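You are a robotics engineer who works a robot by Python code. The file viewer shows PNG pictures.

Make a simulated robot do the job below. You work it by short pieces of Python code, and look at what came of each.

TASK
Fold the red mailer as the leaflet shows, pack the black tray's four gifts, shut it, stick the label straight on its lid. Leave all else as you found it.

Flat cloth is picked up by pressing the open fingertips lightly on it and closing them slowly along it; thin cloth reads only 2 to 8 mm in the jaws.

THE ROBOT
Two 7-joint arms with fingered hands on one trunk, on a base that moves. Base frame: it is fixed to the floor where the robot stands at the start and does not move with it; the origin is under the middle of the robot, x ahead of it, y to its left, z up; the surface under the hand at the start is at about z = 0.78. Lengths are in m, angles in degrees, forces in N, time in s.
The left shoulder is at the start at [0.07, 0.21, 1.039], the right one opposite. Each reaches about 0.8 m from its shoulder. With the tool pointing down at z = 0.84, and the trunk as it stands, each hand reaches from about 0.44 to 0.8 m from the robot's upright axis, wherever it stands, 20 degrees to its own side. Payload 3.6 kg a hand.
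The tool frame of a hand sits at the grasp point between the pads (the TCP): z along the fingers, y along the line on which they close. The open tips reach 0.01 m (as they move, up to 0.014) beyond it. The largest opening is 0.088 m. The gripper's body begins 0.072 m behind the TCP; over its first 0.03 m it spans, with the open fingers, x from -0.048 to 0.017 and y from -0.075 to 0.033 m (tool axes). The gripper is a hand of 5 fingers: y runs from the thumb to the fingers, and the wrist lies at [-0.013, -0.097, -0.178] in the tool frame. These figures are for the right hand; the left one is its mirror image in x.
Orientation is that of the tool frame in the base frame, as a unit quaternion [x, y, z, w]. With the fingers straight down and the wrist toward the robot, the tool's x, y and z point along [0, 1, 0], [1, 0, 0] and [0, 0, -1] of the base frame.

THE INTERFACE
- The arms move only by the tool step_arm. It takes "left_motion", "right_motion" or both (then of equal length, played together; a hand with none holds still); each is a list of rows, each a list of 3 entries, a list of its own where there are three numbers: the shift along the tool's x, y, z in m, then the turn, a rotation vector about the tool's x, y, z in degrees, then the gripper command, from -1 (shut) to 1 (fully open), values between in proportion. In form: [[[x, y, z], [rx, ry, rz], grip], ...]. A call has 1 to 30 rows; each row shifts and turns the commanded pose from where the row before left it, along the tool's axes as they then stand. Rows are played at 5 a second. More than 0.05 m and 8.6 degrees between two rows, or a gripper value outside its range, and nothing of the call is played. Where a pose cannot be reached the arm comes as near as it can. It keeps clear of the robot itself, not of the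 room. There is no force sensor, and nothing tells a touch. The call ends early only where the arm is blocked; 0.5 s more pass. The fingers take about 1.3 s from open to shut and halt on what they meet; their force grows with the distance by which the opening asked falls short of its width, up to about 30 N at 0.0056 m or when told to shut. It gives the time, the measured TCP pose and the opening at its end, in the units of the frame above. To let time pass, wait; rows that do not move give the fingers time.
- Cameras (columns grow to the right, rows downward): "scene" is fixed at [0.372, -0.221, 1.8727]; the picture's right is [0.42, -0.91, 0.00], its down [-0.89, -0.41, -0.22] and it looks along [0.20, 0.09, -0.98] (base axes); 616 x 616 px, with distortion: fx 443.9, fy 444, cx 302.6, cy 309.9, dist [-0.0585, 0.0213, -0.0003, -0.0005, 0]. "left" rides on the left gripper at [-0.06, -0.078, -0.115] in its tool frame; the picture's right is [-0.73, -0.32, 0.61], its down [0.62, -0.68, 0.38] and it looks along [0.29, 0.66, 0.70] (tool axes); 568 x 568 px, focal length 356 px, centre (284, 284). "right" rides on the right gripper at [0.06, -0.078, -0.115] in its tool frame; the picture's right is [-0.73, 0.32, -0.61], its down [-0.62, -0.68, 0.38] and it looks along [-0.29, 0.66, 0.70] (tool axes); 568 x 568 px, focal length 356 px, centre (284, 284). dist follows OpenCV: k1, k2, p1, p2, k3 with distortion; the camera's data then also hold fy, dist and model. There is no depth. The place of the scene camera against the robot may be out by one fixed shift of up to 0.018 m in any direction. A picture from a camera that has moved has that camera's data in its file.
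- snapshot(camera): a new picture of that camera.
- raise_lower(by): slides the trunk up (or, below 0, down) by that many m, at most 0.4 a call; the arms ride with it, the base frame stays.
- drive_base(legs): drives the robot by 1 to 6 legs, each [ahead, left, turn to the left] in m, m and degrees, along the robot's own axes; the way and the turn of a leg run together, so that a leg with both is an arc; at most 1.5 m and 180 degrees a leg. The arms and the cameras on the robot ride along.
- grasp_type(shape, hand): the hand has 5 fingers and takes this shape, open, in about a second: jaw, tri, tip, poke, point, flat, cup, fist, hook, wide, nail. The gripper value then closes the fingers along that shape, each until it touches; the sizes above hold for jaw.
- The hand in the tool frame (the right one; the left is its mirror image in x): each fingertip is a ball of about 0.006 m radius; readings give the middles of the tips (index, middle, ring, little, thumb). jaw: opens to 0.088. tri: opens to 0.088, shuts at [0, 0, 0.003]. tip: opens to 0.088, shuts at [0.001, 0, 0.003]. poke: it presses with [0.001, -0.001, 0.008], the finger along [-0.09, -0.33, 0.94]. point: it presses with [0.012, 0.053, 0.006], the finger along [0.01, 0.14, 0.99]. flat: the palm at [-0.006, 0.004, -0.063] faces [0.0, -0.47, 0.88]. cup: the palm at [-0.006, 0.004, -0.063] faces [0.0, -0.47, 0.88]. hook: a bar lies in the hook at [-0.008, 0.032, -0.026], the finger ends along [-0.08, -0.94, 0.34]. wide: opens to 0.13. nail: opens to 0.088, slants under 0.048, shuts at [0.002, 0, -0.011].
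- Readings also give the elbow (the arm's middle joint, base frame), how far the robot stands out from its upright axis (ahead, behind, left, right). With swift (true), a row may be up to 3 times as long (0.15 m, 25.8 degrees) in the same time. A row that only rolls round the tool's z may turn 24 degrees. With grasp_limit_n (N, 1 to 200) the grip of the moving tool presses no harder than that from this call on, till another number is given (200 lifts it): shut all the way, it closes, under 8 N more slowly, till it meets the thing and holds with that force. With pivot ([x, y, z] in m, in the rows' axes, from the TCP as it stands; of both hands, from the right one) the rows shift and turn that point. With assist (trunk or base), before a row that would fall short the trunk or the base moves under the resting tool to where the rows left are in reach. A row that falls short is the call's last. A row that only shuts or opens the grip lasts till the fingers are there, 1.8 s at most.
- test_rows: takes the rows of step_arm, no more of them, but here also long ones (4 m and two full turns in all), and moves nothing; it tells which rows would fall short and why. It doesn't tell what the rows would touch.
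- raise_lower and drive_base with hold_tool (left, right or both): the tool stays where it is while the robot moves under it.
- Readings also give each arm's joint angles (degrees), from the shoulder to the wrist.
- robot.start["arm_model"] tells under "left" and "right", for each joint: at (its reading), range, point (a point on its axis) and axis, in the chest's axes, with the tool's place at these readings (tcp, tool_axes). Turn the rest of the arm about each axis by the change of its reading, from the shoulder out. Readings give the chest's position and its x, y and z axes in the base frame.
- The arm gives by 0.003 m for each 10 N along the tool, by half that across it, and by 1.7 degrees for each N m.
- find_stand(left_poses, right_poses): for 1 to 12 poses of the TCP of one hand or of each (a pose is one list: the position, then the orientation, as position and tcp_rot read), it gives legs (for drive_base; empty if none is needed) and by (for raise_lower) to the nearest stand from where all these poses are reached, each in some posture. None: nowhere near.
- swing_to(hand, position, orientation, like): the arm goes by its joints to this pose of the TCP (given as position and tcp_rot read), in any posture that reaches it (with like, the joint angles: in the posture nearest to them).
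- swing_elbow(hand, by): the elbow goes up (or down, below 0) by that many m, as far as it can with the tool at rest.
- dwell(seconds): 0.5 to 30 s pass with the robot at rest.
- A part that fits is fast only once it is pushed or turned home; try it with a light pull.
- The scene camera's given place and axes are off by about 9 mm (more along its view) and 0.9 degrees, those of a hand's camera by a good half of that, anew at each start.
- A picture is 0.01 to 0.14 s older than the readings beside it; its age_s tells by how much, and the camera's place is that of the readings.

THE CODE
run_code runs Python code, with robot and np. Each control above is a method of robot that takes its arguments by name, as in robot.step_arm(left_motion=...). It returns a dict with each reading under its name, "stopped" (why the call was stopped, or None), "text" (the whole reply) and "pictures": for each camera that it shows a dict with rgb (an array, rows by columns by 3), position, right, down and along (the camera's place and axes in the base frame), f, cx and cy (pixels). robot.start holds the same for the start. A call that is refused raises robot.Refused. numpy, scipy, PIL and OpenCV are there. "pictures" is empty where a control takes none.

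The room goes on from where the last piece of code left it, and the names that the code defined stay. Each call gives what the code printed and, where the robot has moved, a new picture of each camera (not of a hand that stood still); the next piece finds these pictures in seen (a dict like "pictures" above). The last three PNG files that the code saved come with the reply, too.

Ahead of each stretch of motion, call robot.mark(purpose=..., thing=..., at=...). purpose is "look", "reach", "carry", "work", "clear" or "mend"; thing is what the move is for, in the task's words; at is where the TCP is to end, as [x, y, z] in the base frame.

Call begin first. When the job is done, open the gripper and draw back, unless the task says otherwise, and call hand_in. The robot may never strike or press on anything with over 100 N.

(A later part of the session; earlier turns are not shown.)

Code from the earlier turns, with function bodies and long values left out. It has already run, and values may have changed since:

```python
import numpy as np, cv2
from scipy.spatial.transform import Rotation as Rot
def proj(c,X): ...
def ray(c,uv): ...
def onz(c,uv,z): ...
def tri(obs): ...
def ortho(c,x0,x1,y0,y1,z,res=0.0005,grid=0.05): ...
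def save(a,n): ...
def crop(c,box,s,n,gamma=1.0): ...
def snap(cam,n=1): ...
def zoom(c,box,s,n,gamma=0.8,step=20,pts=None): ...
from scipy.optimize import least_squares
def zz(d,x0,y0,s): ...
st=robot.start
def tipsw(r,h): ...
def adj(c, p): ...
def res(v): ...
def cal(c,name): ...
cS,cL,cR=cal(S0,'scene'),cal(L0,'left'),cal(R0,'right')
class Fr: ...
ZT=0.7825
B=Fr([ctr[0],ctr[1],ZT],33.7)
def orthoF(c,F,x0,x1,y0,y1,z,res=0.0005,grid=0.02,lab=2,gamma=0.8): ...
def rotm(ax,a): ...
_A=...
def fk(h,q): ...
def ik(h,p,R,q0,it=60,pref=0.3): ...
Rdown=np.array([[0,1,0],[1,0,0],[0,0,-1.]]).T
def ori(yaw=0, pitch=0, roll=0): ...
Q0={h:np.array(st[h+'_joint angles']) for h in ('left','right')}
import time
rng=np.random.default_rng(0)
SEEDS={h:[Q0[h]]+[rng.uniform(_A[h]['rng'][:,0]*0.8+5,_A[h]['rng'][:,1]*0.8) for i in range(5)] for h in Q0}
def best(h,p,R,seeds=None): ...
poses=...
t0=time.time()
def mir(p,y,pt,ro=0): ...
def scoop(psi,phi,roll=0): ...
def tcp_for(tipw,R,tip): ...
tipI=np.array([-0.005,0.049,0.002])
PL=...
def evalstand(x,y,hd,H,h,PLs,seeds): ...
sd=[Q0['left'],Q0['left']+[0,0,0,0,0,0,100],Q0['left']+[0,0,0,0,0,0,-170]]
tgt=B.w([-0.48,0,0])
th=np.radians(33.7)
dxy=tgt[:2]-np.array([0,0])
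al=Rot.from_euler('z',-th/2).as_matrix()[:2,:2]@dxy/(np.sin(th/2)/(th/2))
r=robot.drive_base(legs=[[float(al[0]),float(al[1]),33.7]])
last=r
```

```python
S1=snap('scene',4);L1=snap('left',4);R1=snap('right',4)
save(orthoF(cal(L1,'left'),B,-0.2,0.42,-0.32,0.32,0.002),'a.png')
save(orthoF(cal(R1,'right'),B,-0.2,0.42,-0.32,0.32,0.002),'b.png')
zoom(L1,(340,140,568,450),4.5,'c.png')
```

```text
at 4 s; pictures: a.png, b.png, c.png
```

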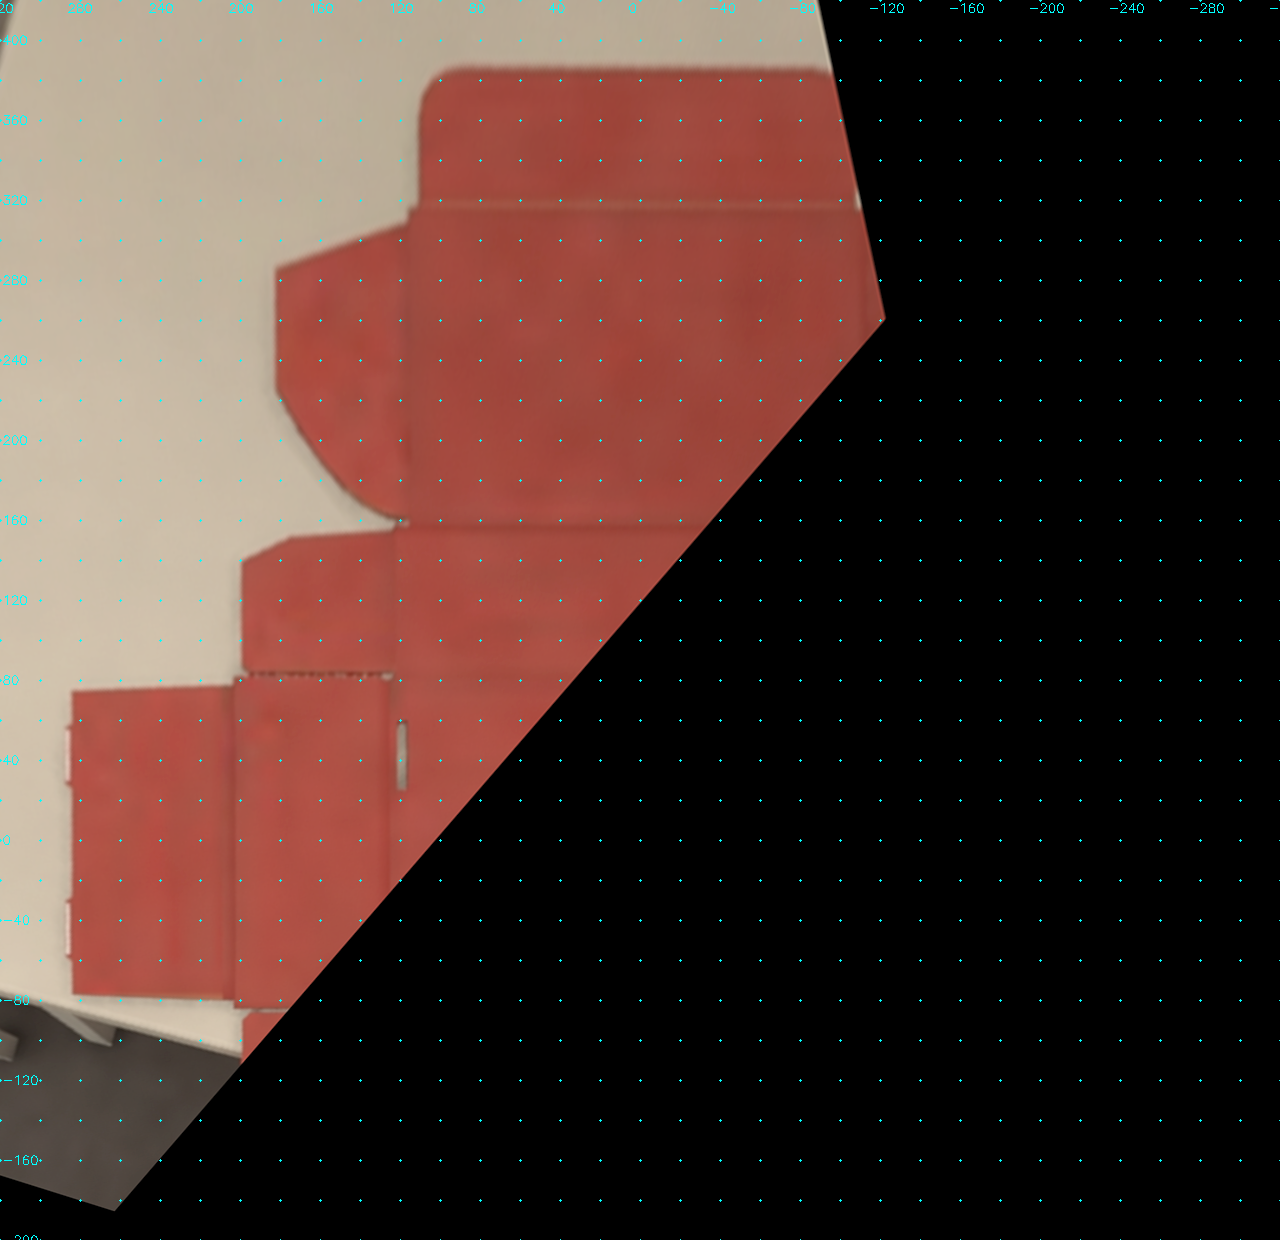

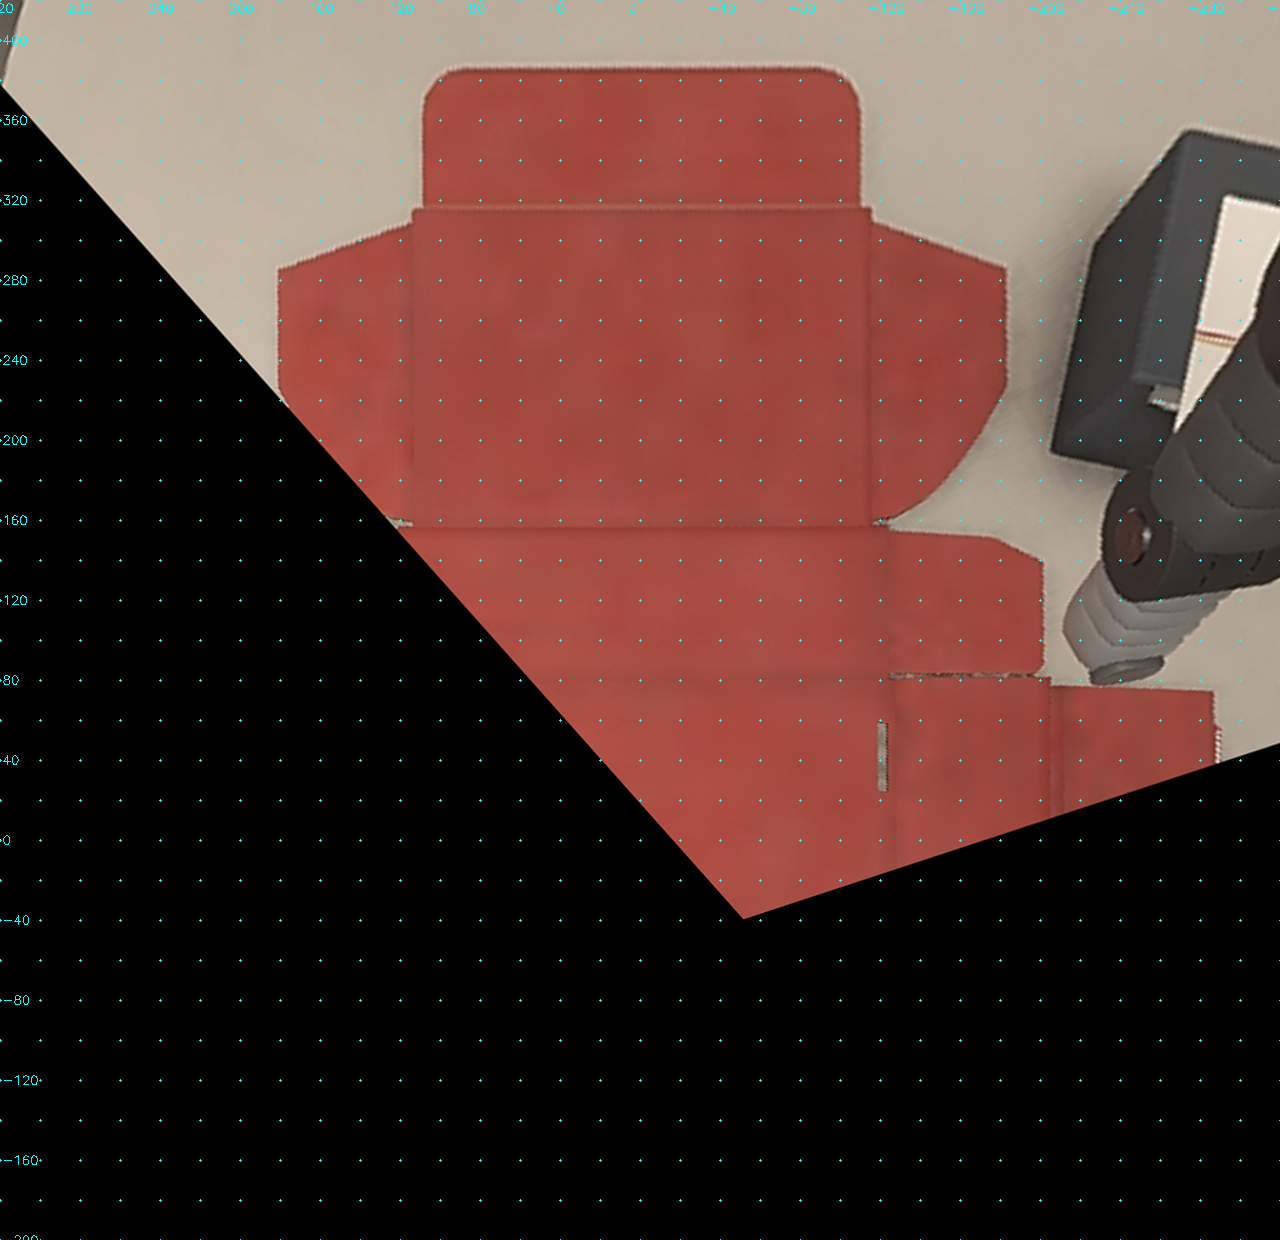

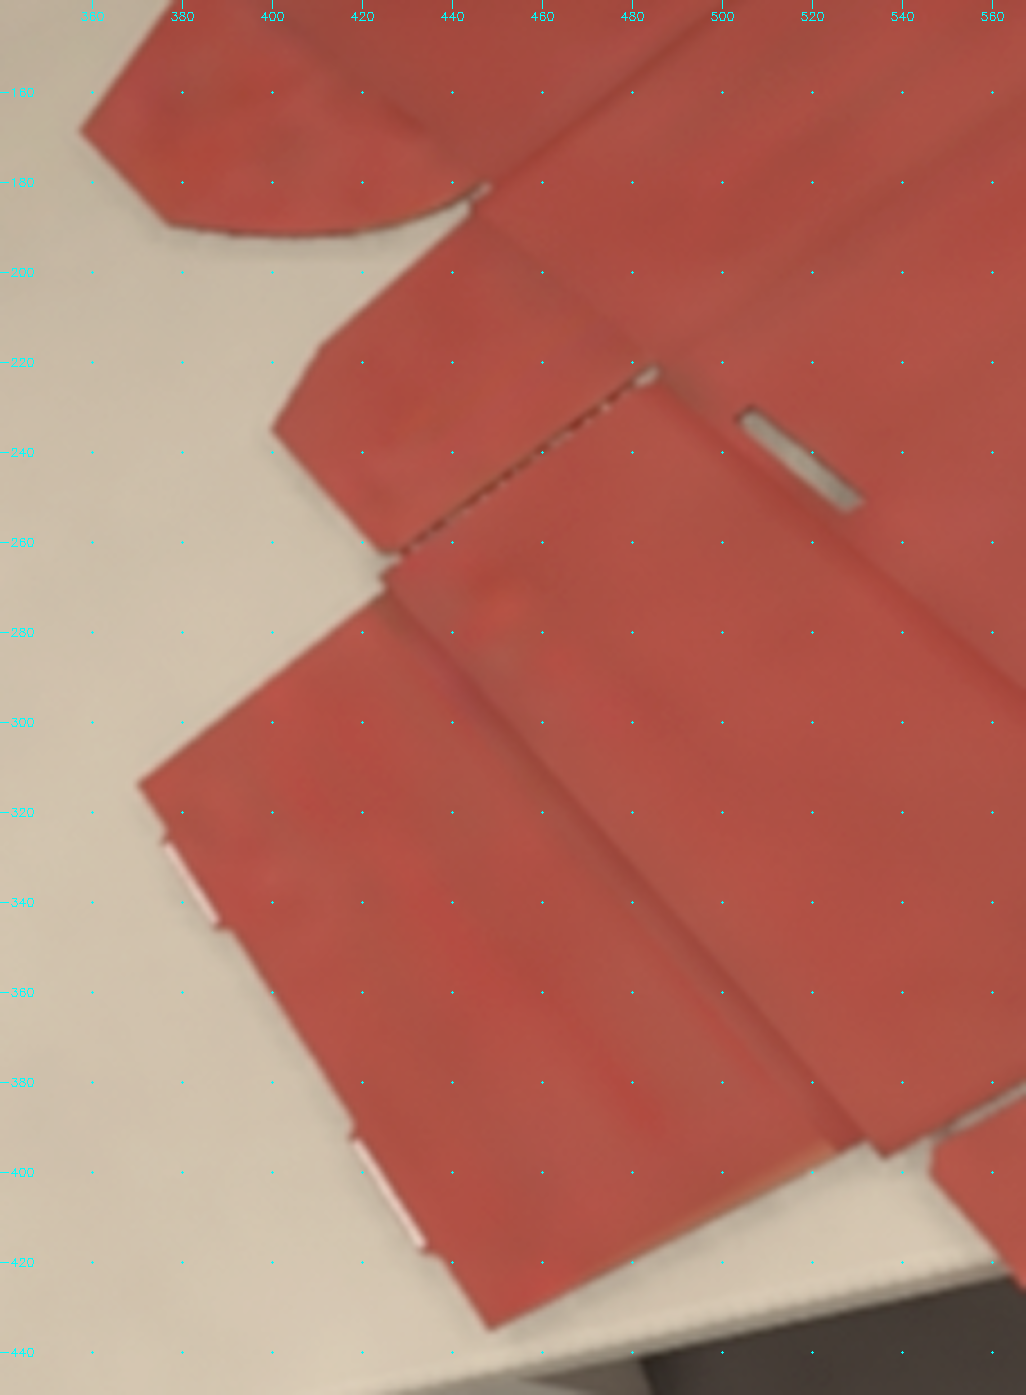

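```python
from scipy.interpolate import PchipInterpolator
from scipy.spatial.transform import Slerp
cmd={}
def meas(h,r=None):
    r=r or last
    return np.array(r[h+'_position'],float),Rot.from_quat(r[h+'_tcp_rot']).as_matrix()
def anchor(h,g=None):
    p,R=meas(h); cmd[h]=[p,R,cmd[h][2] if g is None else g]
anchor('left',1.0);anchor('right',1.0)
def W(p,R,g=None,v=0.042,w=7.8,F=None,n=None):
    F=F or B
    return dict(p=F.w(p),R=F.R@R,g=g,v=v,w=w,n=n)
def path(h,wps,start=None,smooth=True):
    p0,R0_,g0=start or cmd[h]
    Ps=[p0];Rs=[R0_];Gs=[g0];T=[0]
    for a in wps:
        g=Gs[-1] if a['g'] is None else a['g']
        dt=max(np.linalg.norm(a['p']-Ps[-1])/a['v'],np.degrees(Rot.from_matrix(Rs[-1].T@a['R']).magnitude())/a['w'],1e-3)
        if a['n']: dt=max(dt,a['n'])
        Ps.append(a['p']);Rs.append(a['R']);Gs.append(g);T.append(T[-1]+dt)
    T=np.array(T);Ps=np.array(Ps)
    f=PchipInterpolator(T,Ps) if (smooth and len(T)>2) else (lambda t:np.stack([np.interp(t,T,Ps[:,i]) for i in range(3)],-1))
    sl=Slerp(T,Rot.from_matrix(np.array(Rs)))
    n=int(np.ceil(T[-1]-1e-6))
    while True:
        t=np.linspace(0,T[-1],n+1);t[-1]=T[-1];P_=f(t)
        if np.linalg.norm(np.diff(P_,axis=0),axis=1).max()<0.0495: break
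        n+=1
    RR=sl(t).as_matrix();G=np.interp(t,T,Gs)
    return [(P_[i],RR[i],float(G[i])) for i in range(1,n+1)]
def torows(seq,start):
    p,R,g=start;rows=[]
    for P_,R_,G in seq:
        rows.append([[float(x) for x in R.T@(P_-p)],[float(x) for x in Rot.from_matrix(R.T@R_).as_rotvec(degrees=True)],float(np.clip(G,-1,1))]);p,R=P_,R_
    return rows
def eul(R,F=None):
    F=F or B
    M=F.R.T@R@Rdown.T; z,x,y=Rot.from_matrix(M).as_euler('ZXY',degrees=True); return np.round([z,-y,x],1)
def report(hs=('left','right')):
    for h in hs:
        p,R=meas(h);print(h,'tcp',(B.l(p)*1000).round(1),'ypr',eul(R),'err',((B.l(p)-B.l(cmd[h][0]))*1000).round(1),'aerr',(B.R.T@Rot.from_matrix(R@cmd[h][1].T).as_rotvec(degrees=True)).round(1),'open',last[h+'_opening'],'q',np.round(last[h+'_joint angles']).astype(int))
def tipsB(h): return (B.l(tipsw(last,h))*1000).round(1)
def play(L=None,R=None,**kw):
    global last
    seqs={h:list(s) for h,s in (('left',L),('right',R)) if s}
    n=max(len(s) for s in seqs.values())
    for h,s in seqs.items(): s+= [s[-1]]*(n-len(s))
    nch=int(np.ceil(n/30));k=int(np.ceil(n/nch))
    for i in range(0,n,k):
        args={h+'_motion':torows(s[i:i+k],cmd[h]) for h,s in seqs.items()}
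        last=robot.step_arm(**args,**kw)
        for h,s in seqs.items(): cmd[h]=list(s[min(i+k,n)-1])
        if last['stopped']:
            print('STOPPED',last['stopped']);print(last['text'][:600]);break
    print('t',last['t'],'rows',n);report(seqs.keys());return last
def test(h,seq,start=None):
    st_=start or cmd[h]
    if len(seq)>30:
        idx=np.unique(np.linspace(0,len(seq)-1,30).round().astype(int));seq=[seq[i] for i in idx]
    r=robot.test_rows(**{h+'_motion':torows(seq,cmd[h])});print(h,r['text'][:700]);return r
def chestF():
    return np.array(last['chest position']),np.array(last['chest axes']).T
def simik(h,seq,every=3,q=None,show=True):
    cp,cR=chestF();q=np.array(last[h+'_joint angles']) if q is None else q;mm=999;bad=0
    for i,(p,R,g) in enumerate(seq):
        q,e,a,mg,Ps=ik(h,cR.T@(p-cp),cR.T@R,q,it=16)
        mm=min(mm,mg);bad+=(e>0.002 or a>1)
        if show and (i%every==0 or i==len(seq)-1): print(i,q.round(),'e%.1f a%.1f m%d'%(e*1000,a,mg),'elb',(B.l(cp+cR@Ps[3])*1000).round(),'wr',(B.l(cp+cR@Ps[5])*1000).round())
    print('min margin',round(mm,1),'bad',bad);return q
TIPL=np.array(st['left_fingertips']);TIPR=np.array(st['right_fingertips'])
def WT(tip,R,tv,**k): return W(np.array(tip)-R@np.array(tv),R,**k)
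Rh=ori(90,-1)
sR=path('right',[W((-0.005,-0.035,0.08),Rh),W((-0.010,-0.035,0.022),Rh,v=0.025)])
Rf=ori(-18,45)
sL=path('left',[WT((-0.17,0.15,0.08),ori(-15,33),TIPL[1]),WT((-0.18,0.112,0.0),Rf,TIPL[1],v=0.03),WT((-0.172,0.108,-0.019),Rf,TIPL[1],v=0.015)])
print(len(sR),len(sL));simik('right',sR);simik('left',sL);test('right',sR);test('left',sL)
```

```text
14 13
0 [ 112.   30.  -99.  102. -104.   73. -112.] e0.0 a0.0 m7 elb [-147. -340.  480.] wr [-23. -75. 485.]
3 [ 106.   36. -101.  110. -105.   59. -130.] e0.0 a0.0 m22 elb [-152. -370.  447.] wr [ -35. -102.  427.]
6 [ 102.   38. -107.  110.  -98.   43. -157.] e0.0 a0.0 m14 elb [-154. -380.  424.] wr [ -29. -122.  364.]
9 [  81.   38.  -93.  103.  -90.   48. -172.] e13.6 a23.5 m0 elb [-153. -379.  337.] wr [  -7. -128.  298.]
12 [  65.   34.  -82.   93.  -90.   54. -172.] e26.6 a46.0 m0 elb [-160. -358.  268.] wr [  10. -123.  231.]
13 [  64.   33.  -85.   91.  -90.   51. -172.] e27.8 a48.0 m0 elb [-161. -355.  261.] wr [   9. -123.  206.]
min margin 0.0 bad 6
0 [ 72.  87. -62. 144.  62. -74.  62.] e23.6 a3.8 m0 elb [-369.  513.  377.] wr [-187.  287.  412.]
3 [ 54. 110. -91. 144.  -1. -57.  86.] e233.7 a29.5 m0 elb [-474.  506.  423.] wr [-269.  367.  268.]
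6 [  26.   75. -106.  144.  -58.  -74.   98.] e61.2 a8.9 m0 elb [-372.  496.  277.] wr [-363.  236.  144.]
9 [  2.  59. -90. 129. -81. -69. 107.] e0.0 a0.0 m12 elb [-406.  456.  196.] wr [-398.  193.   69.]
12 [ -5.  51. -80. 114. -92. -63. 116.] e0.0 a0.0 m17 elb [-428.  427.  162.] wr [-391.  183.    4.]
min margin 0.0 bad 8
right right hand would fall short: row 9, 10, 11, 12 (row 9: joint 7 at its end (1 is at the shoulder); short by 0.018 m and 6.0 degrees; another posture of the arm reaches the last pose; with assist the robot looks for a place from which the rows are in reach)
right fingertips at the last pose, as now bent (base frame): [[0.405, 0.099, 0.802], [0.416, 0.108, 0.801], [0.428, 0.115, 0.804], [0.439, 0.121, 0.82], [0.464, 0.02, 0.805]]
left left hand would fall short: row 1, 2, 3, 4, 5, 6, 7, 8, 9, 10, 11, 12, 13 (row 1: joint 4 at its end (1 is at the shoulder); short by 0.017 m and 2.0 degrees; another posture of the arm reaches the last pose; with assist the robot looks for a place from which the rows are in reach)
left fingertips at the last pose, as now bent (base frame): [[0.224, 0.077, 0.763], [0.221, 0.09, 0.763], [0.215, 0.103, 0.765], [0.2, 0.112, 0.775], [0.154, 0.062, 0.694]]
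at 4 s; pictures: scene
```

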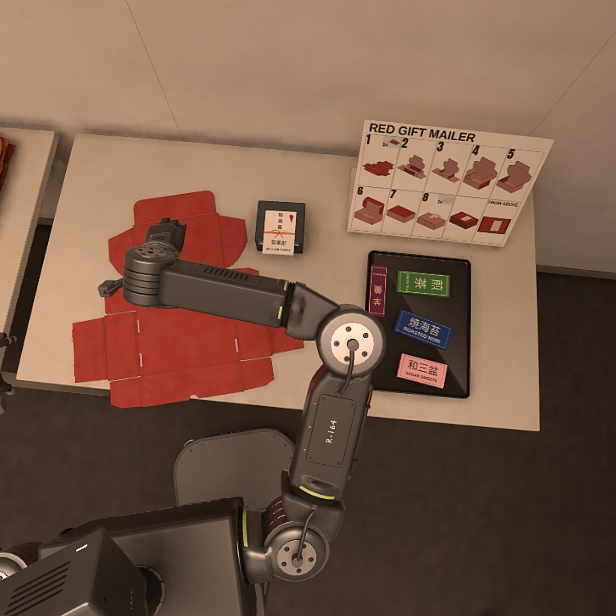

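```python
cp,cR_=chestF()
def ikB(h,p,R,seed,F=None):
    F=F or B; cp,cR=chestF()
    q,e,a,mg,Ps=ik(h,cR.T@(F.w(p)-cp),cR.T@F.R@R,seed); return q,round(e*1000,1),round(a,1),round(mg),(B.l(cp+cR@Ps[3])*1000).round()
qR=ikB('right',(-0.01,-0.035,0.10),Rh,[80,35,-85,100,80,-60,-40]);print(qR)
print(ikB('right',(-0.01,-0.035,0.01),Rh,qR[0]))
Rf=ori(-22,45)
sL=path('left',[WT((-0.03,0.25,0.17),ori(-12,8),TIPL[1]),WT((-0.12,0.17,0.07),ori(-20,25),TIPL[1]),WT((-0.178,0.118,0.005),Rf,TIPL[1],v=0.03),WT((-0.172,0.11,-0.019),Rf,TIPL[1],v=0.015)])
simik('left',sL,1);test('left',sL)
```

```text
(array([ 73.123 ,  37.14  , -85.4971,  99.4285,  95.0761, -55.2508, -34.0756]), np.float64(0.0), np.float64(0.0), 26, array([-156., -373.,  305.]))
(array([ 62.1611,  33.8806, -85.4276,  91.1535,  89.9049, -50.0708, -41.5475]), np.float64(0.0), np.float64(0.0), 31, array([-167., -358.,  254.]))
0 [ 66.  85. -60. 141.  62. -70.  55.] e0.0 a0.0 m2 elb [-362.  512.  371.] wr [-171.  291.  399.]
1 [ 57.  88. -63. 144.  50. -60.  57.] e0.0 a0.0 m0 elb [-375.  514.  369.] wr [-186.  291.  354.]
2 [ 51.  89. -69. 144.  34. -52.  62.] e15.4 a2.0 m0 elb [-381.  514.  366.] wr [-197.  294.  310.]
3 [ 44.  89. -76. 144.  12. -48.  74.] e38.6 a4.8 m0 elb [-384.  514.  359.] wr [-219.  293.  261.]
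4 [ 37.  87. -83. 144. -12. -50.  85.] e49.5 a6.1 m0 elb [-382.  512.  342.] wr [-253.  284.  214.]
5 [ 29.  82. -88. 144. -33. -53.  93.] e34.2 a4.3 m0 elb [-377.  507.  314.] wr [-292.  263.  176.]
6 [ 21.  76. -91. 144. -50. -56.  99.] e0.0 a0.0 m0 elb [-376.  498.  281.] wr [-327.  240.  153.]
7 [ 13.  69. -91. 137. -65. -60. 104.] e0.0 a0.0 m6 elb [-382.  485.  247.] wr [-353.  226.  113.]
8 [  7.  63. -90. 130. -78. -62. 109.] e0.0 a0.0 m14 elb [-394.  469.  216.] wr [-375.  214.   73.]
9 [  2.  59. -88. 122. -89. -63. 115.] e0.0 a0.0 m17 elb [-406.  455.  194.] wr [-389.  208.   36.]
10 [ -1.  56. -85. 117. -92. -63. 118.] e0.0 a0.0 m18 elb [-413.  446.  182.] wr [-390.  205.   17.]
11 [ -2.  54. -83. 114. -93. -61. 119.] e0.0 a0.0 m19 elb [-416.  438.  173.] wr [-385.  200.    4.]
min margin 0.0 bad 4
left left hand would fall short: row 3, 4, 5, 6, 7, 8, 9, 10, 11 (row 3: joint 4 at its end (1 is at the shoulder); short by 0.037 m and 5.0 degrees; another posture of the arm reaches the last pose; with assist the robot looks for a place from which the rows are in reach)
left fingertips at the last pose, as now bent (base frame): [[0.221, 0.078, 0.763], [0.22, 0.092, 0.763], [0.215, 0.105, 0.766], [0.2, 0.115, 0.775], [0.151, 0.069, 0.694]]
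at 4 s; pictures: scene
```

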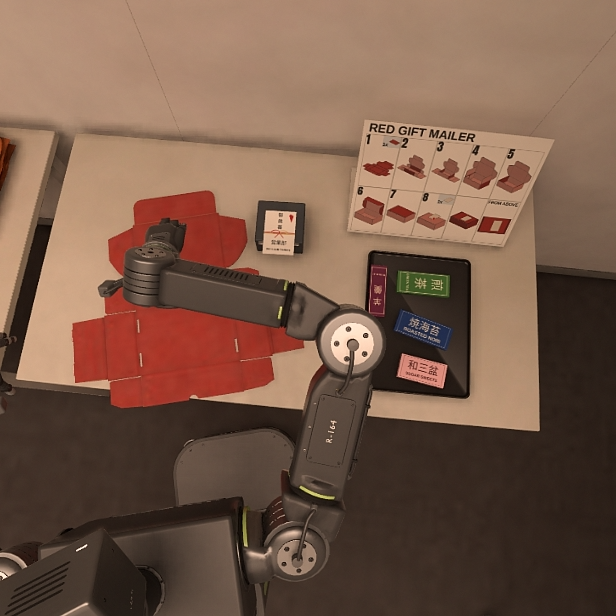

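```python
sL=path('left',[WT((-0.005,0.24,0.15),ori(-12,-3),TIPL[1]),WT((-0.08,0.18,0.075),ori(-20,3),TIPL[1]),WT((-0.165,0.128,0.028),ori(-22,27),TIPL[1]),WT((-0.177,0.113,-0.003),ori(-22,42),TIPL[1],v=0.03),WT((-0.168,0.108,-0.019),Rf,TIPL[1],v=0.015)])
simik('left',sL,2)
def swing(h,p,R,like,F=None):
    global last
    F=F or B
    pw=F.w(p);Rw=F.R@R
    last=robot.swing_to(hand=h,position=[float(x) for x in pw],orientation=[float(x) for x in Rot.from_matrix(Rw).as_quat()],like=[float(x) for x in like])
    cmd[h][0],cmd[h][1]=pw,Rw; print(last['stopped'],last['t']);report([h])
def mark(pu,th,p,F=None): robot.mark(purpose=pu,thing=th,at=[float(x) for x in (F or B).w(p)])
mark('reach','red mailer',(-0.01,-0.035,0.01))
swing('right',(-0.01,-0.035,0.10),Rh,qR[0])
```

```text
0 [ 74.  80. -66. 136.  65. -75.  54.] e0.0 a0.0 m5 elb [-332.  505.  366.] wr [-145.  284.  407.]
2 [ 62.  77. -69. 135.  56. -67.  50.] e0.0 a0.0 m9 elb [-322.  501.  342.] wr [-139.  273.  339.]
4 [ 51.  77. -75. 143.  35. -60.  59.] e0.0 a0.0 m1 elb [-334.  501.  325.] wr [-190.  251.  278.]
6 [ 35.  76. -83. 144.  -3. -57.  74.] e36.8 a4.7 m0 elb [-352.  499.  297.] wr [-253.  241.  200.]
8 [ 14.  69. -90. 143. -51. -60.  92.] e0.0 a0.0 m1 elb [-380.  484.  245.] wr [-351.  213.  139.]
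10 [  2.  59. -87. 125. -82. -61. 110.] e0.0 a0.0 m18 elb [-405.  457.  196.] wr [-385.  203.   51.]
12 [ -2.  53. -82. 114. -92. -60. 119.] e0.0 a0.0 m20 elb [-415.  436.  171.] wr [-381.  198.    4.]
min margin 0.0 bad 3
None 8.9
right tcp [-11.1 -33.8 100.6] ypr [90.1 -0.9 -0.2] err [-1.1  1.2  0.6] aerr [ 0.1 -0.2  0.1] open 0.0879 q [ 71  37 -83 100  94 -57 -34]
at 9 s; pictures: scene, right
```

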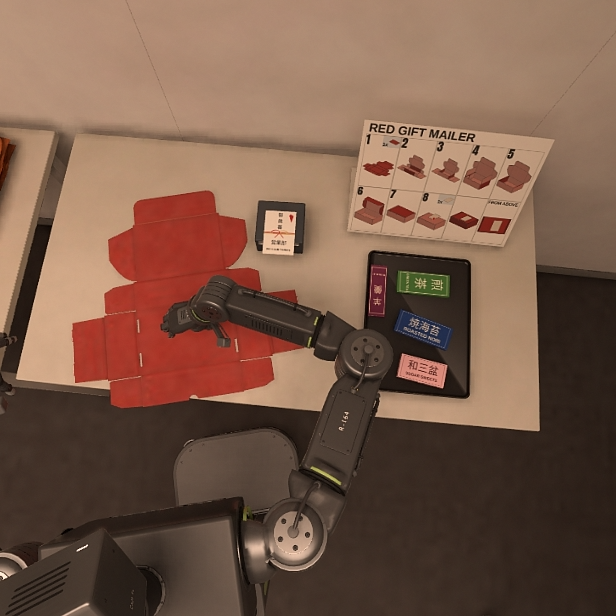

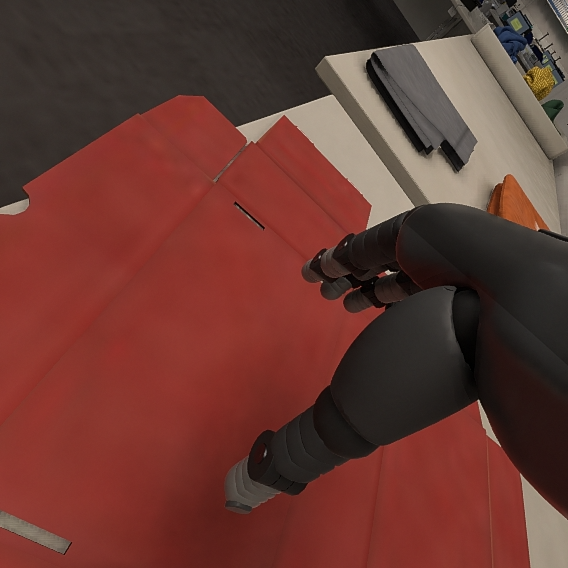

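```python
R2=snap('right',2)
sL=path('left',[WT((-0.005,0.25,0.15),ori(-14,-3),TIPL[1]),WT((-0.07,0.205,0.055),ori(-26,4),TIPL[1]),WT((-0.158,0.15,0.022),ori(-28,27),TIPL[1]),WT((-0.178,0.116,-0.003),ori(-24,42),TIPL[1],v=0.03),WT((-0.168,0.108,-0.019),Rf,TIPL[1],v=0.015)])
simik('left',sL,2)
for p,R,g in sL: print((B.l(p+TIPL[[0,2,4]]@R.T)*1000).round().ravel())
test('left',sL)
```

```text
0 [ 73.  80. -65. 136.  66. -75.  52.] e0.0 a0.0 m6 elb [-337.  506.  367.] wr [-146.  288.  408.]
2 [ 60.  79. -67. 134.  58. -64.  45.] e0.0 a0.0 m10 elb [-334.  504.  344.] wr [-138.  287.  336.]
4 [ 47.  81. -73. 138.  37. -48.  50.] e0.0 a0.0 m6 elb [-355.  507.  333.] wr [-181.  283.  258.]
6 [ 30.  82. -79. 141.  -4. -39.  72.] e0.0 a0.0 m2 elb [-375.  508.  320.] wr [-253.  274.  193.]
8 [ 10.  76. -83. 138. -57. -45. 101.] e0.0 a0.0 m5 elb [-393.  499.  278.] wr [-338.  256.  124.]
10 [ -1.  61. -83. 124. -86. -57. 114.] e0.0 a0.0 m20 elb [-413.  461.  203.] wr [-383.  217.   45.]
12 [ -4.  53. -80. 114. -93. -59. 119.] e0.0 a0.0 m22 elb [-422.  436.  171.] wr [-381.  198.    4.]
min margin 2.5 bad 0
[  -6.  259.  226.   -2.  288.  227. -105.  272.  228.]
[  -5.  248.  186.    0.  276.  187. -103.  269.  191.]
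[ -10.  236.  149.   -2.  264.  150. -105.  266.  155.]
[ -24.  225.  115.  -14.  252.  116. -117.  260.  117.]
[ -48.  210.   83.  -37.  237.   84. -139.  252.   81.]
[ -75.  195.   57.  -62.  220.   59. -163.  242.   52.]
[-103.  179.   44.  -90.  204.   45. -189.  227.   26.]
[-135.  161.   34. -122.  186.   35. -218.  209.    4.]
[-162.  143.   25. -148.  168.   26. -239.  189.  -17.]
[-176.  123.   12. -163.  149.   14. -250.  165.  -41.]
[-184.  106.    0. -173.  132.    2. -253.  143.  -63.]
[-182.  101.  -11. -171.  127.   -9. -247.  134.  -78.]
[-174.   96.  -19. -164.  122.  -18. -238.  127.  -89.]
left every row is in reach
left fingertips at the last pose, as now bent (base frame): [[0.226, 0.079, 0.763], [0.224, 0.093, 0.763], [0.22, 0.106, 0.765], [0.204, 0.116, 0.775], [0.156, 0.069, 0.694]]
at 9 s; pictures: scene
```

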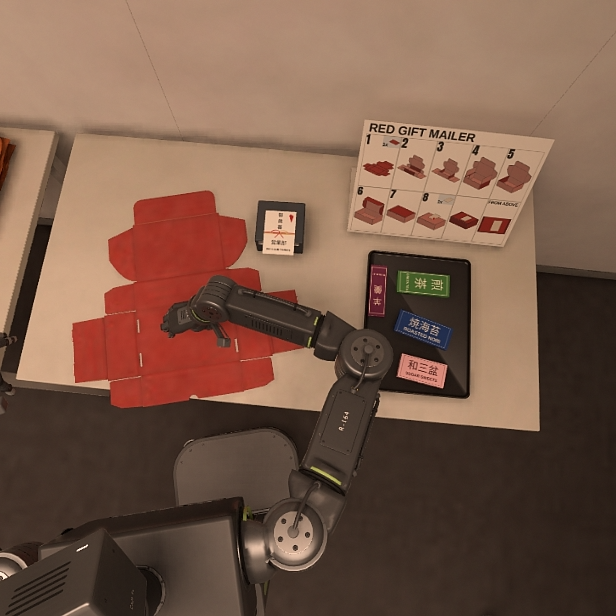

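```python
sL=path('left',[WT((-0.005,0.25,0.15),ori(-14,-3),TIPL[1]),WT((-0.07,0.205,0.055),ori(-26,4),TIPL[1]),WT((-0.158,0.147,0.024),ori(-28,27),TIPL[1]),WT((-0.180,0.108,-0.003),ori(-24,42),TIPL[1],v=0.03),WT((-0.168,0.098,-0.019),Rf,TIPL[1],v=0.015)])
sR=path('right',[W((-0.010,-0.035,0.024),Rh,v=0.02),W((-0.010,-0.035,0.0065),Rh,v=0.004)])
mark('reach','red mailer front wall',B.l(sL[-1][0]))
play(sL,sR);print(tipsB('left'),tipsB('right'),last['right_fingertips'],last['chest position'])
```

```text
t 12.0 rows 13
left tcp [-204.6  100.9  -53.9] ypr [-22.3  44.8  -0.1] err [ 1.1 -3.  -1.1] aerr [-0.   0.3 -0.3] open 0.0878 q [ 12  52 -99 114 -86 -68 117]
right tcp [-10.3 -34.6   9.8] ypr [89.9 -0.1 -0.3] err [-0.3  0.4  3.3] aerr [ 0.9 -0.3 -0.1] open 0.0879 q [ 62  34 -85  91  90 -50 -42]
[[-173.2   82.6  -20.5]
 [-166.8   94.8  -20.3]
 [-162.6  109.1  -19.1]
 [-169.6  125.7   -9.1]
 [-237.5  114.   -90.2]] [[-14.7  14.    6.6]
 [ -2.   14.5   6.7]
 [ 13.   15.3  10. ]
 [ 25.3  13.   26.6]
 [-10.8 -84.6   9.2]] [[0.0045, 0.0486, 0.0031], [-0.0082, 0.0491, 0.0031], [-0.0232, 0.0499, -0.0002], [-0.0356, 0.0476, -0.0167], [0.0004, -0.05, 0.0007]] [0.0275, -0.1714, 1.1596]
at 12 s; pictures: scene, right, left
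```

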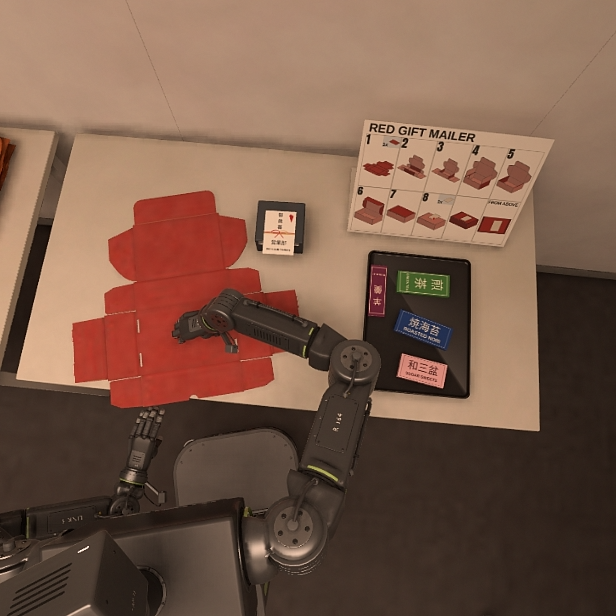

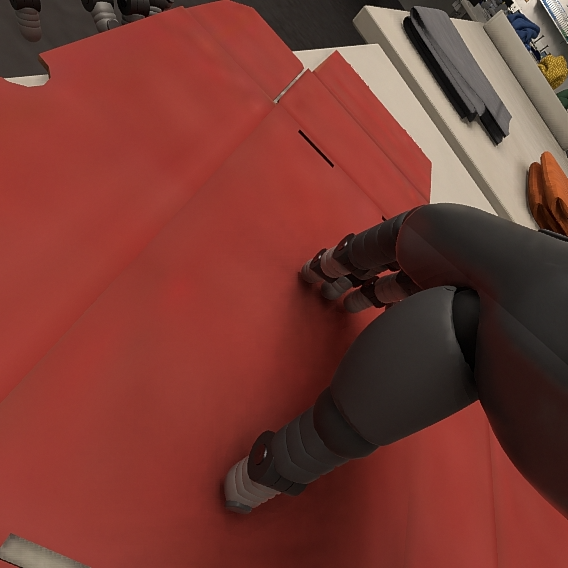

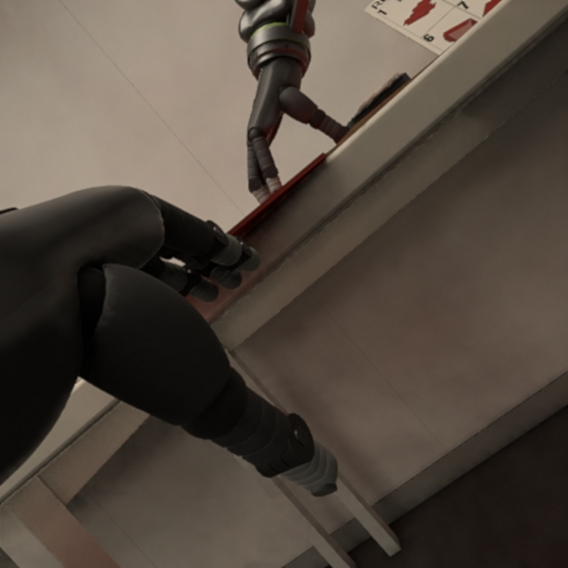

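```python
def arcF(a,r=0.063,y=0.098): return (-0.082-r*np.cos(np.radians(a)),y,0.001+r*np.sin(np.radians(a)))
wp=[WT((-0.147,0.098,-0.018),Rf,TIPL[1],v=0.012)]
for a in (0,20,40,60,80,95,104):
    f=max(a,0)/104
    wp.append(WT(arcF(a,0.0645-0.004*f),ori(-22+8*f,45-17*f),TIPL[1],v=0.014))
sL=path('left',wp);simik('left',sL,3)
sR=path('right',[W((-0.010,-0.035,0.005),Rh)])
mark('work','red mailer front wall',B.l(sL[-1][0]))
play(sL,sR);print(tipsB('left'))
A1={k:snap(k) for k in ('scene','left','right')}
save(np.hstack([A1['left']['rgb'],A1['right']['rgb']]),'a.png')
```

```text
0 [ 10.  52. -94. 114. -86. -65. 118.] e0.0 a0.0 m15 elb [-379.  430.  169.] wr [-366.  188.    5.]
3 [  4.  55. -84. 121. -83. -60. 111.] e0.0 a0.0 m21 elb [-397.  440.  178.] wr [-359.  186.   38.]
6 [  1.  56. -76. 132. -67. -58.  96.] e0.0 a0.0 m11 elb [-403.  446.  184.] wr [-343.  175.   93.]
9 [  3.  54. -68. 138. -47. -60.  81.] e0.0 a0.0 m5 elb [-392.  439.  177.] wr [-306.  163.  135.]
11 [  6.  50. -63. 137. -34. -62.  73.] e0.0 a0.0 m6 elb [-378.  427.  165.] wr [-274.  154.  150.]
min margin 5.9 bad 0
t 15.0 rows 12
left tcp [-115.4  101.2   39.7] ypr [-14.1  28.2   0. ] err [-1.9  0.5  1.4] aerr [-0.  -0.2 -0.1] open 0.0879 q [ 26  54 -85 138 -35 -70  85]
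right tcp [ -8.  -35.4  10.1] ypr [89.7  0.  -0.4] err [ 2.  -0.4  5.1] aerr [ 1.  -0.4 -0.3] open 0.0879 q [ 61  34 -84  91  90 -49 -42]
[[ -73.9   85.5   61.4]
 [ -67.4   99.2   62.5]
 [ -66.8  113.1   62.9]
 [ -72.8  127.7   76.1]
 [-158.4  111.6   15. ]]
at 15 s; pictures: scene, left, a.png
```

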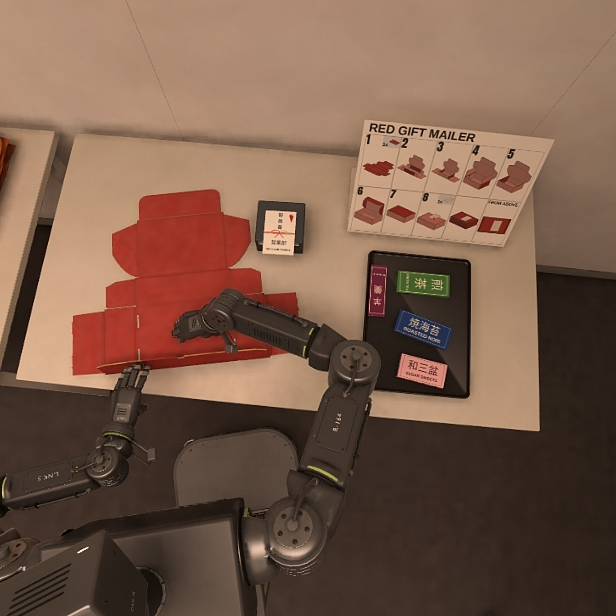

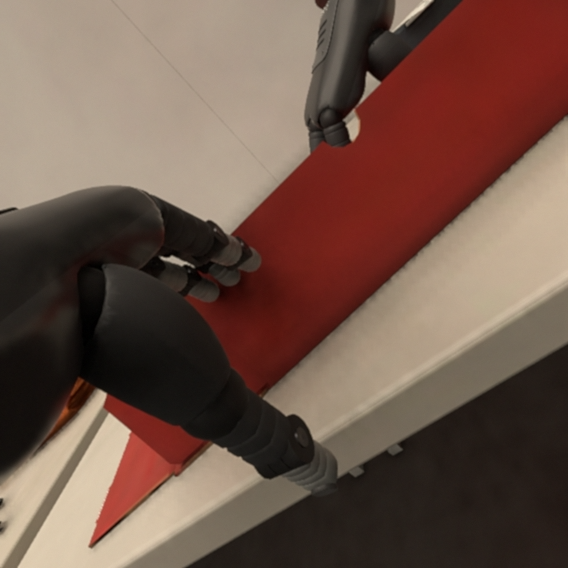

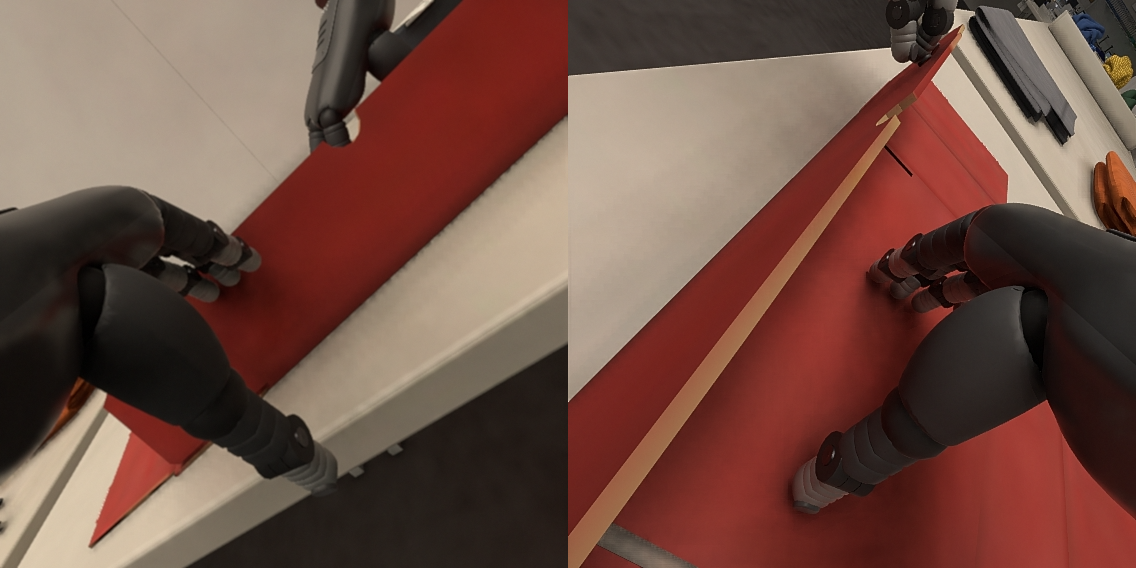

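```python
PN=['x','y','yaw','z','roll','pitch','front','back','lid','tuck','dL','dR','eFL','eFR','eBL','eBR','sL','iL','sR','iR']
M=dict.fromkeys(PN,0.0)
B0=B
def hinge(o,u,n,a):
    a=np.radians(a);return o,u*np.cos(a)+n*np.sin(a),n*np.cos(a)-u*np.sin(a)
def panels(M):
    Rm=B0.R@Rot.from_euler('ZXY',[M['yaw'],M['roll'],M['pitch']],degrees=True).as_matrix()
    o=B0.w(np.array([M['x'],M['y'],M['z']+0.5])/1000);ex,ey,ez=Rm.T/1000
    out={}
    def add(n,o,u,v,pts): out[n]=np.array([o+a*u+b*v for a,b in pts])
    add('base',o,ex,ey,[(-82,-126),(82,-126),(82,126),(-82,126)])
    for nm,sg,k in (('front',-1,'F'),('back',1,'B')):
        o1,u,n=hinge(o+sg*82*ex,sg*ex,ez,M[nm])
        add(nm,o1,u,ey,[(0,-123),(76,-123)]+([(76,-10),(69,-7),(66,0),(69,7),(76,10)] if sg<0 else [])+[(76,123),(0,123)])
        for s,sd in ((1,'L'),(-1,'R')):
            o2,u2,n2=hinge(o1+s*123*ey,s*ey,n,M['e'+k+sd])
            add('e'+k+sd,o2,u,u2,[(2,0),(2,73),(6,77),(57.5,77),(70.5,52.5),(74,0)])
        if sg>0:
            o3,u3,n3=hinge(o1+76*u,u,n,M['lid'])
            add('lid',o3,u3,ey,[(0,-114.5),(159.5,-114.5),(159.5,114.5),(0,114.5)])
            for s,sd in ((1,'L'),(-1,'R')):
                o4,u4,n4=hinge(o3+s*114.5*ey,s*ey,n3,M['d'+sd])
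                add('d'+sd,o4,u3,u4,[(2,0),(4,11),(10,23),(20,34),(40,50),(69,67.5),(128,67.5),(151,0)])
            o5,u5,n5=hinge(o3+160*u3,u3,n3,M['tuck'])
            add('tuck',o5,u5,ey,[(0,-109),(51,-109),(64,-104),(69,-91),(69,91),(64,104),(51,109),(0,109)])
    for s,sd in ((1,'L'),(-1,'R')):
        o1,u,n=hinge(o+s*126*ey,s*ey,ez,M['s'+sd])
        add('s'+sd,o1,u,ex,[(0,-82),(77,-82),(77,82),(0,82)])
        o2,u2,n2=hinge(o1+77*u,u,n,M['i'+sd]/2)
        add('t'+sd,o2,u2,ex,[(0,-78),(7,-78),(7,78),(0,78)])
        o3,u3,n3=hinge(o2+7*u2,u2,n2,M['i'+sd]/2)
        add('i'+sd,o3,u3,ex,[(0,-78),(74.5,-75.5),(74.5,75.5),(0,78)])
    return out
def samples(M,ns=None):
    Pn=panels(M);pts=[];tan=[];own=[];ns2=[];i=0
    for k,P_ in Pn.items():
        for a,b in zip(P_,np.roll(P_,-1,0)):
            n=ns[i] if ns else max(1,int(np.linalg.norm(b-a)/0.006));ns2.append(n);i+=1
            t=(np.arange(n)+0.5)/n;pts.append(a+t[:,None]*(b-a));tan.append(np.tile((b-a)/np.linalg.norm(b-a),(n,1)));own+=[k]*n
    return np.concatenate(pts),np.concatenate(tan),own,ns2
def clipz(c,P_,zm=0.02):
    d=(P_-c['position'])@c['along'];out=[]
    for i in range(len(P_)):
        j=(i+1)%len(P_)
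        if d[i]>zm: out.append(P_[i])
        if (d[i]>zm)!=(d[j]>zm): out.append(P_[i]+(P_[j]-P_[i])*(zm-d[i])/(d[j]-d[i]))
    return np.array(out)
def mmask(c,M):
    m=np.zeros(c['rgb'].shape[:2],np.uint8)
    for k,P_ in panels(M).items():
        Q=clipz(c,P_)
        if len(Q)>2: cv2.fillPoly(m,[np.round(proj(c,Q)*16).astype(np.int32)],1,shift=4)
    return m
def redness(c):
    a=c['rgb'].astype(np.float32)+4;return a[...,0]/(a[...,1]+a[...,2])*2
def fit(cams,free,M0=None,ranges=(10,5,3),verbose=True):
    Mf=dict(M0 or M)
    for rg in ranges:
        pts,tan,own,ns=samples(Mf);obs=[]
        for nm,c in cams.items():
            sc=1 if nm=='scene' else 2.5
            Hh,Ww=c['rgb'].shape[:2];mk=mmask(c,Mf)
            a=c['rgb'].astype(np.float32);red=redness(c);G=a[...,1]
            uv=proj(c,pts);t=proj(c,pts+0.001*tan)-uv;t/=np.linalg.norm(t,axis=1)[:,None]+1e-9;nn=np.stack([-t[:,1],t[:,0]],1)
            ok=(((pts-c['position'])@c['along'])>0.03)&(uv.min(1)>6)&(uv.max(1)<Hh-7)
            idx=[];tg=[];no=[]
            for i in np.where(ok)[0]:
                p1=np.round(uv[i]+3*nn[i]).astype(int);p2=np.round(uv[i]-3*nn[i]).astype(int)
                m1,m2=mk[p1[1],p1[0]],mk[p2[1],p2[0]]
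                if m1==m2: continue
                n_=nn[i] if m2 else -nn[i]
                s_=np.arange(-rg*sc-3,rg*sc+3.01,0.5);L_=(uv[i]+s_[:,None]*n_).astype(np.float32)
                g=cv2.remap(G,L_[None,:,0],L_[None,:,1],cv2.INTER_LINEAR)[0];rr=cv2.remap(red,L_[None,:,0],L_[None,:,1],cv2.INTER_LINEAR)[0]
                d=g[4:]-g[:-4];d=np.r_[0,0,d,0,0];j=np.arange(6,len(s_)-6)
                good=(rr[j-5]>1.9)&(rr[j+5]<1.6)&(d[j]>15)
                if not good.any(): continue
                jj=j[good][np.argmax(d[j][good])];w_=np.clip(d[jj-3:jj+4],0,None)**2
                idx.append(i);tg.append(uv[i]+n_*(s_[jj-3:jj+4]@w_/w_.sum()));no.append(n_)
            if idx: obs.append((c,np.array(idx),np.array(tg),np.array(no),1/sc*1.0))
        def rs(v):
            Mt=dict(Mf);Mt.update(zip(free,v));p=samples(Mt,ns)[0]
            return np.concatenate([((proj(c,p[i])-tg)*no).sum(1)*w for c,i,tg,no,w in obs]+[(v-v0)*0.02])
        v0=np.array([Mf[k] for k in free],float)
        s=least_squares(rs,v0,loss='soft_l1',f_scale=0.5,diff_step=None,x_scale=1.0)
        Mf.update(zip(free,s.x))
    if verbose: print({k:round(float(Mf[k]),1) for k in free},'n',[len(o[1]) for o in obs],'mad',np.median(np.abs(s.fun)).round(2))
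    return Mf
def over(c,M,box=None,s=2,gamma=0.8,extra=None):
    a=(255*(c['rgb']/255.)**gamma).astype(np.uint8);Hh=a.shape[0]
    x0,y0,x1,y1=box or (0,0,Hh,Hh);a=cv2.resize(a[y0:y1,x0:x1],None,fx=s,fy=s,interpolation=cv2.INTER_CUBIC)
    if M:
      for k,P_ in panels(M).items():
        Q=clipz(c,P_)
        if len(Q)>2: cv2.polylines(a,[np.round(((proj(c,Q)-[x0,y0]+0.5)*s)*16).astype(np.int32)],True,(0,255,255),1,cv2.LINE_AA,shift=4)
    if extra is not None:
        for p in proj(c,np.array(extra)): cv2.circle(a,(int((p[0]-x0+0.5)*s),int((p[1]-y0+0.5)*s)),3,(0,255,0),1)
    return a
HIST=[]
def look(n=1):
    global C
    C={k:cal(snap(k,n),k) for k in ('scene','left','right')};HIST.append(C);return C
def show(M,sbox=(40,160,340,430)):
    save(over(C['scene'],M,sbox,4),'a.png');save(np.hstack([over(C['left'],M,None,1.5),over(C['right'],M,None,1.5)]),'b.png')
Mi=fit({'scene':cS,'left':cal(L1,'left'),'right':cal(R1,'right')},['x','y','yaw','z'])
look();M.update(front=108,yaw=-2.5)
M=fit(C,['x','y','yaw','front']);show(M)
```

```text
{'x': -0.6, 'y': -0.2, 'yaw': 0.1, 'z': 2.7} n [273, 156, 153] mad 0.22
{'x': 6.7, 'y': 3.0, 'yaw': -2.6, 'front': 101.6} n [375, 127, 161] mad 0.37
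at 15 s; pictures: a.png, b.png
```

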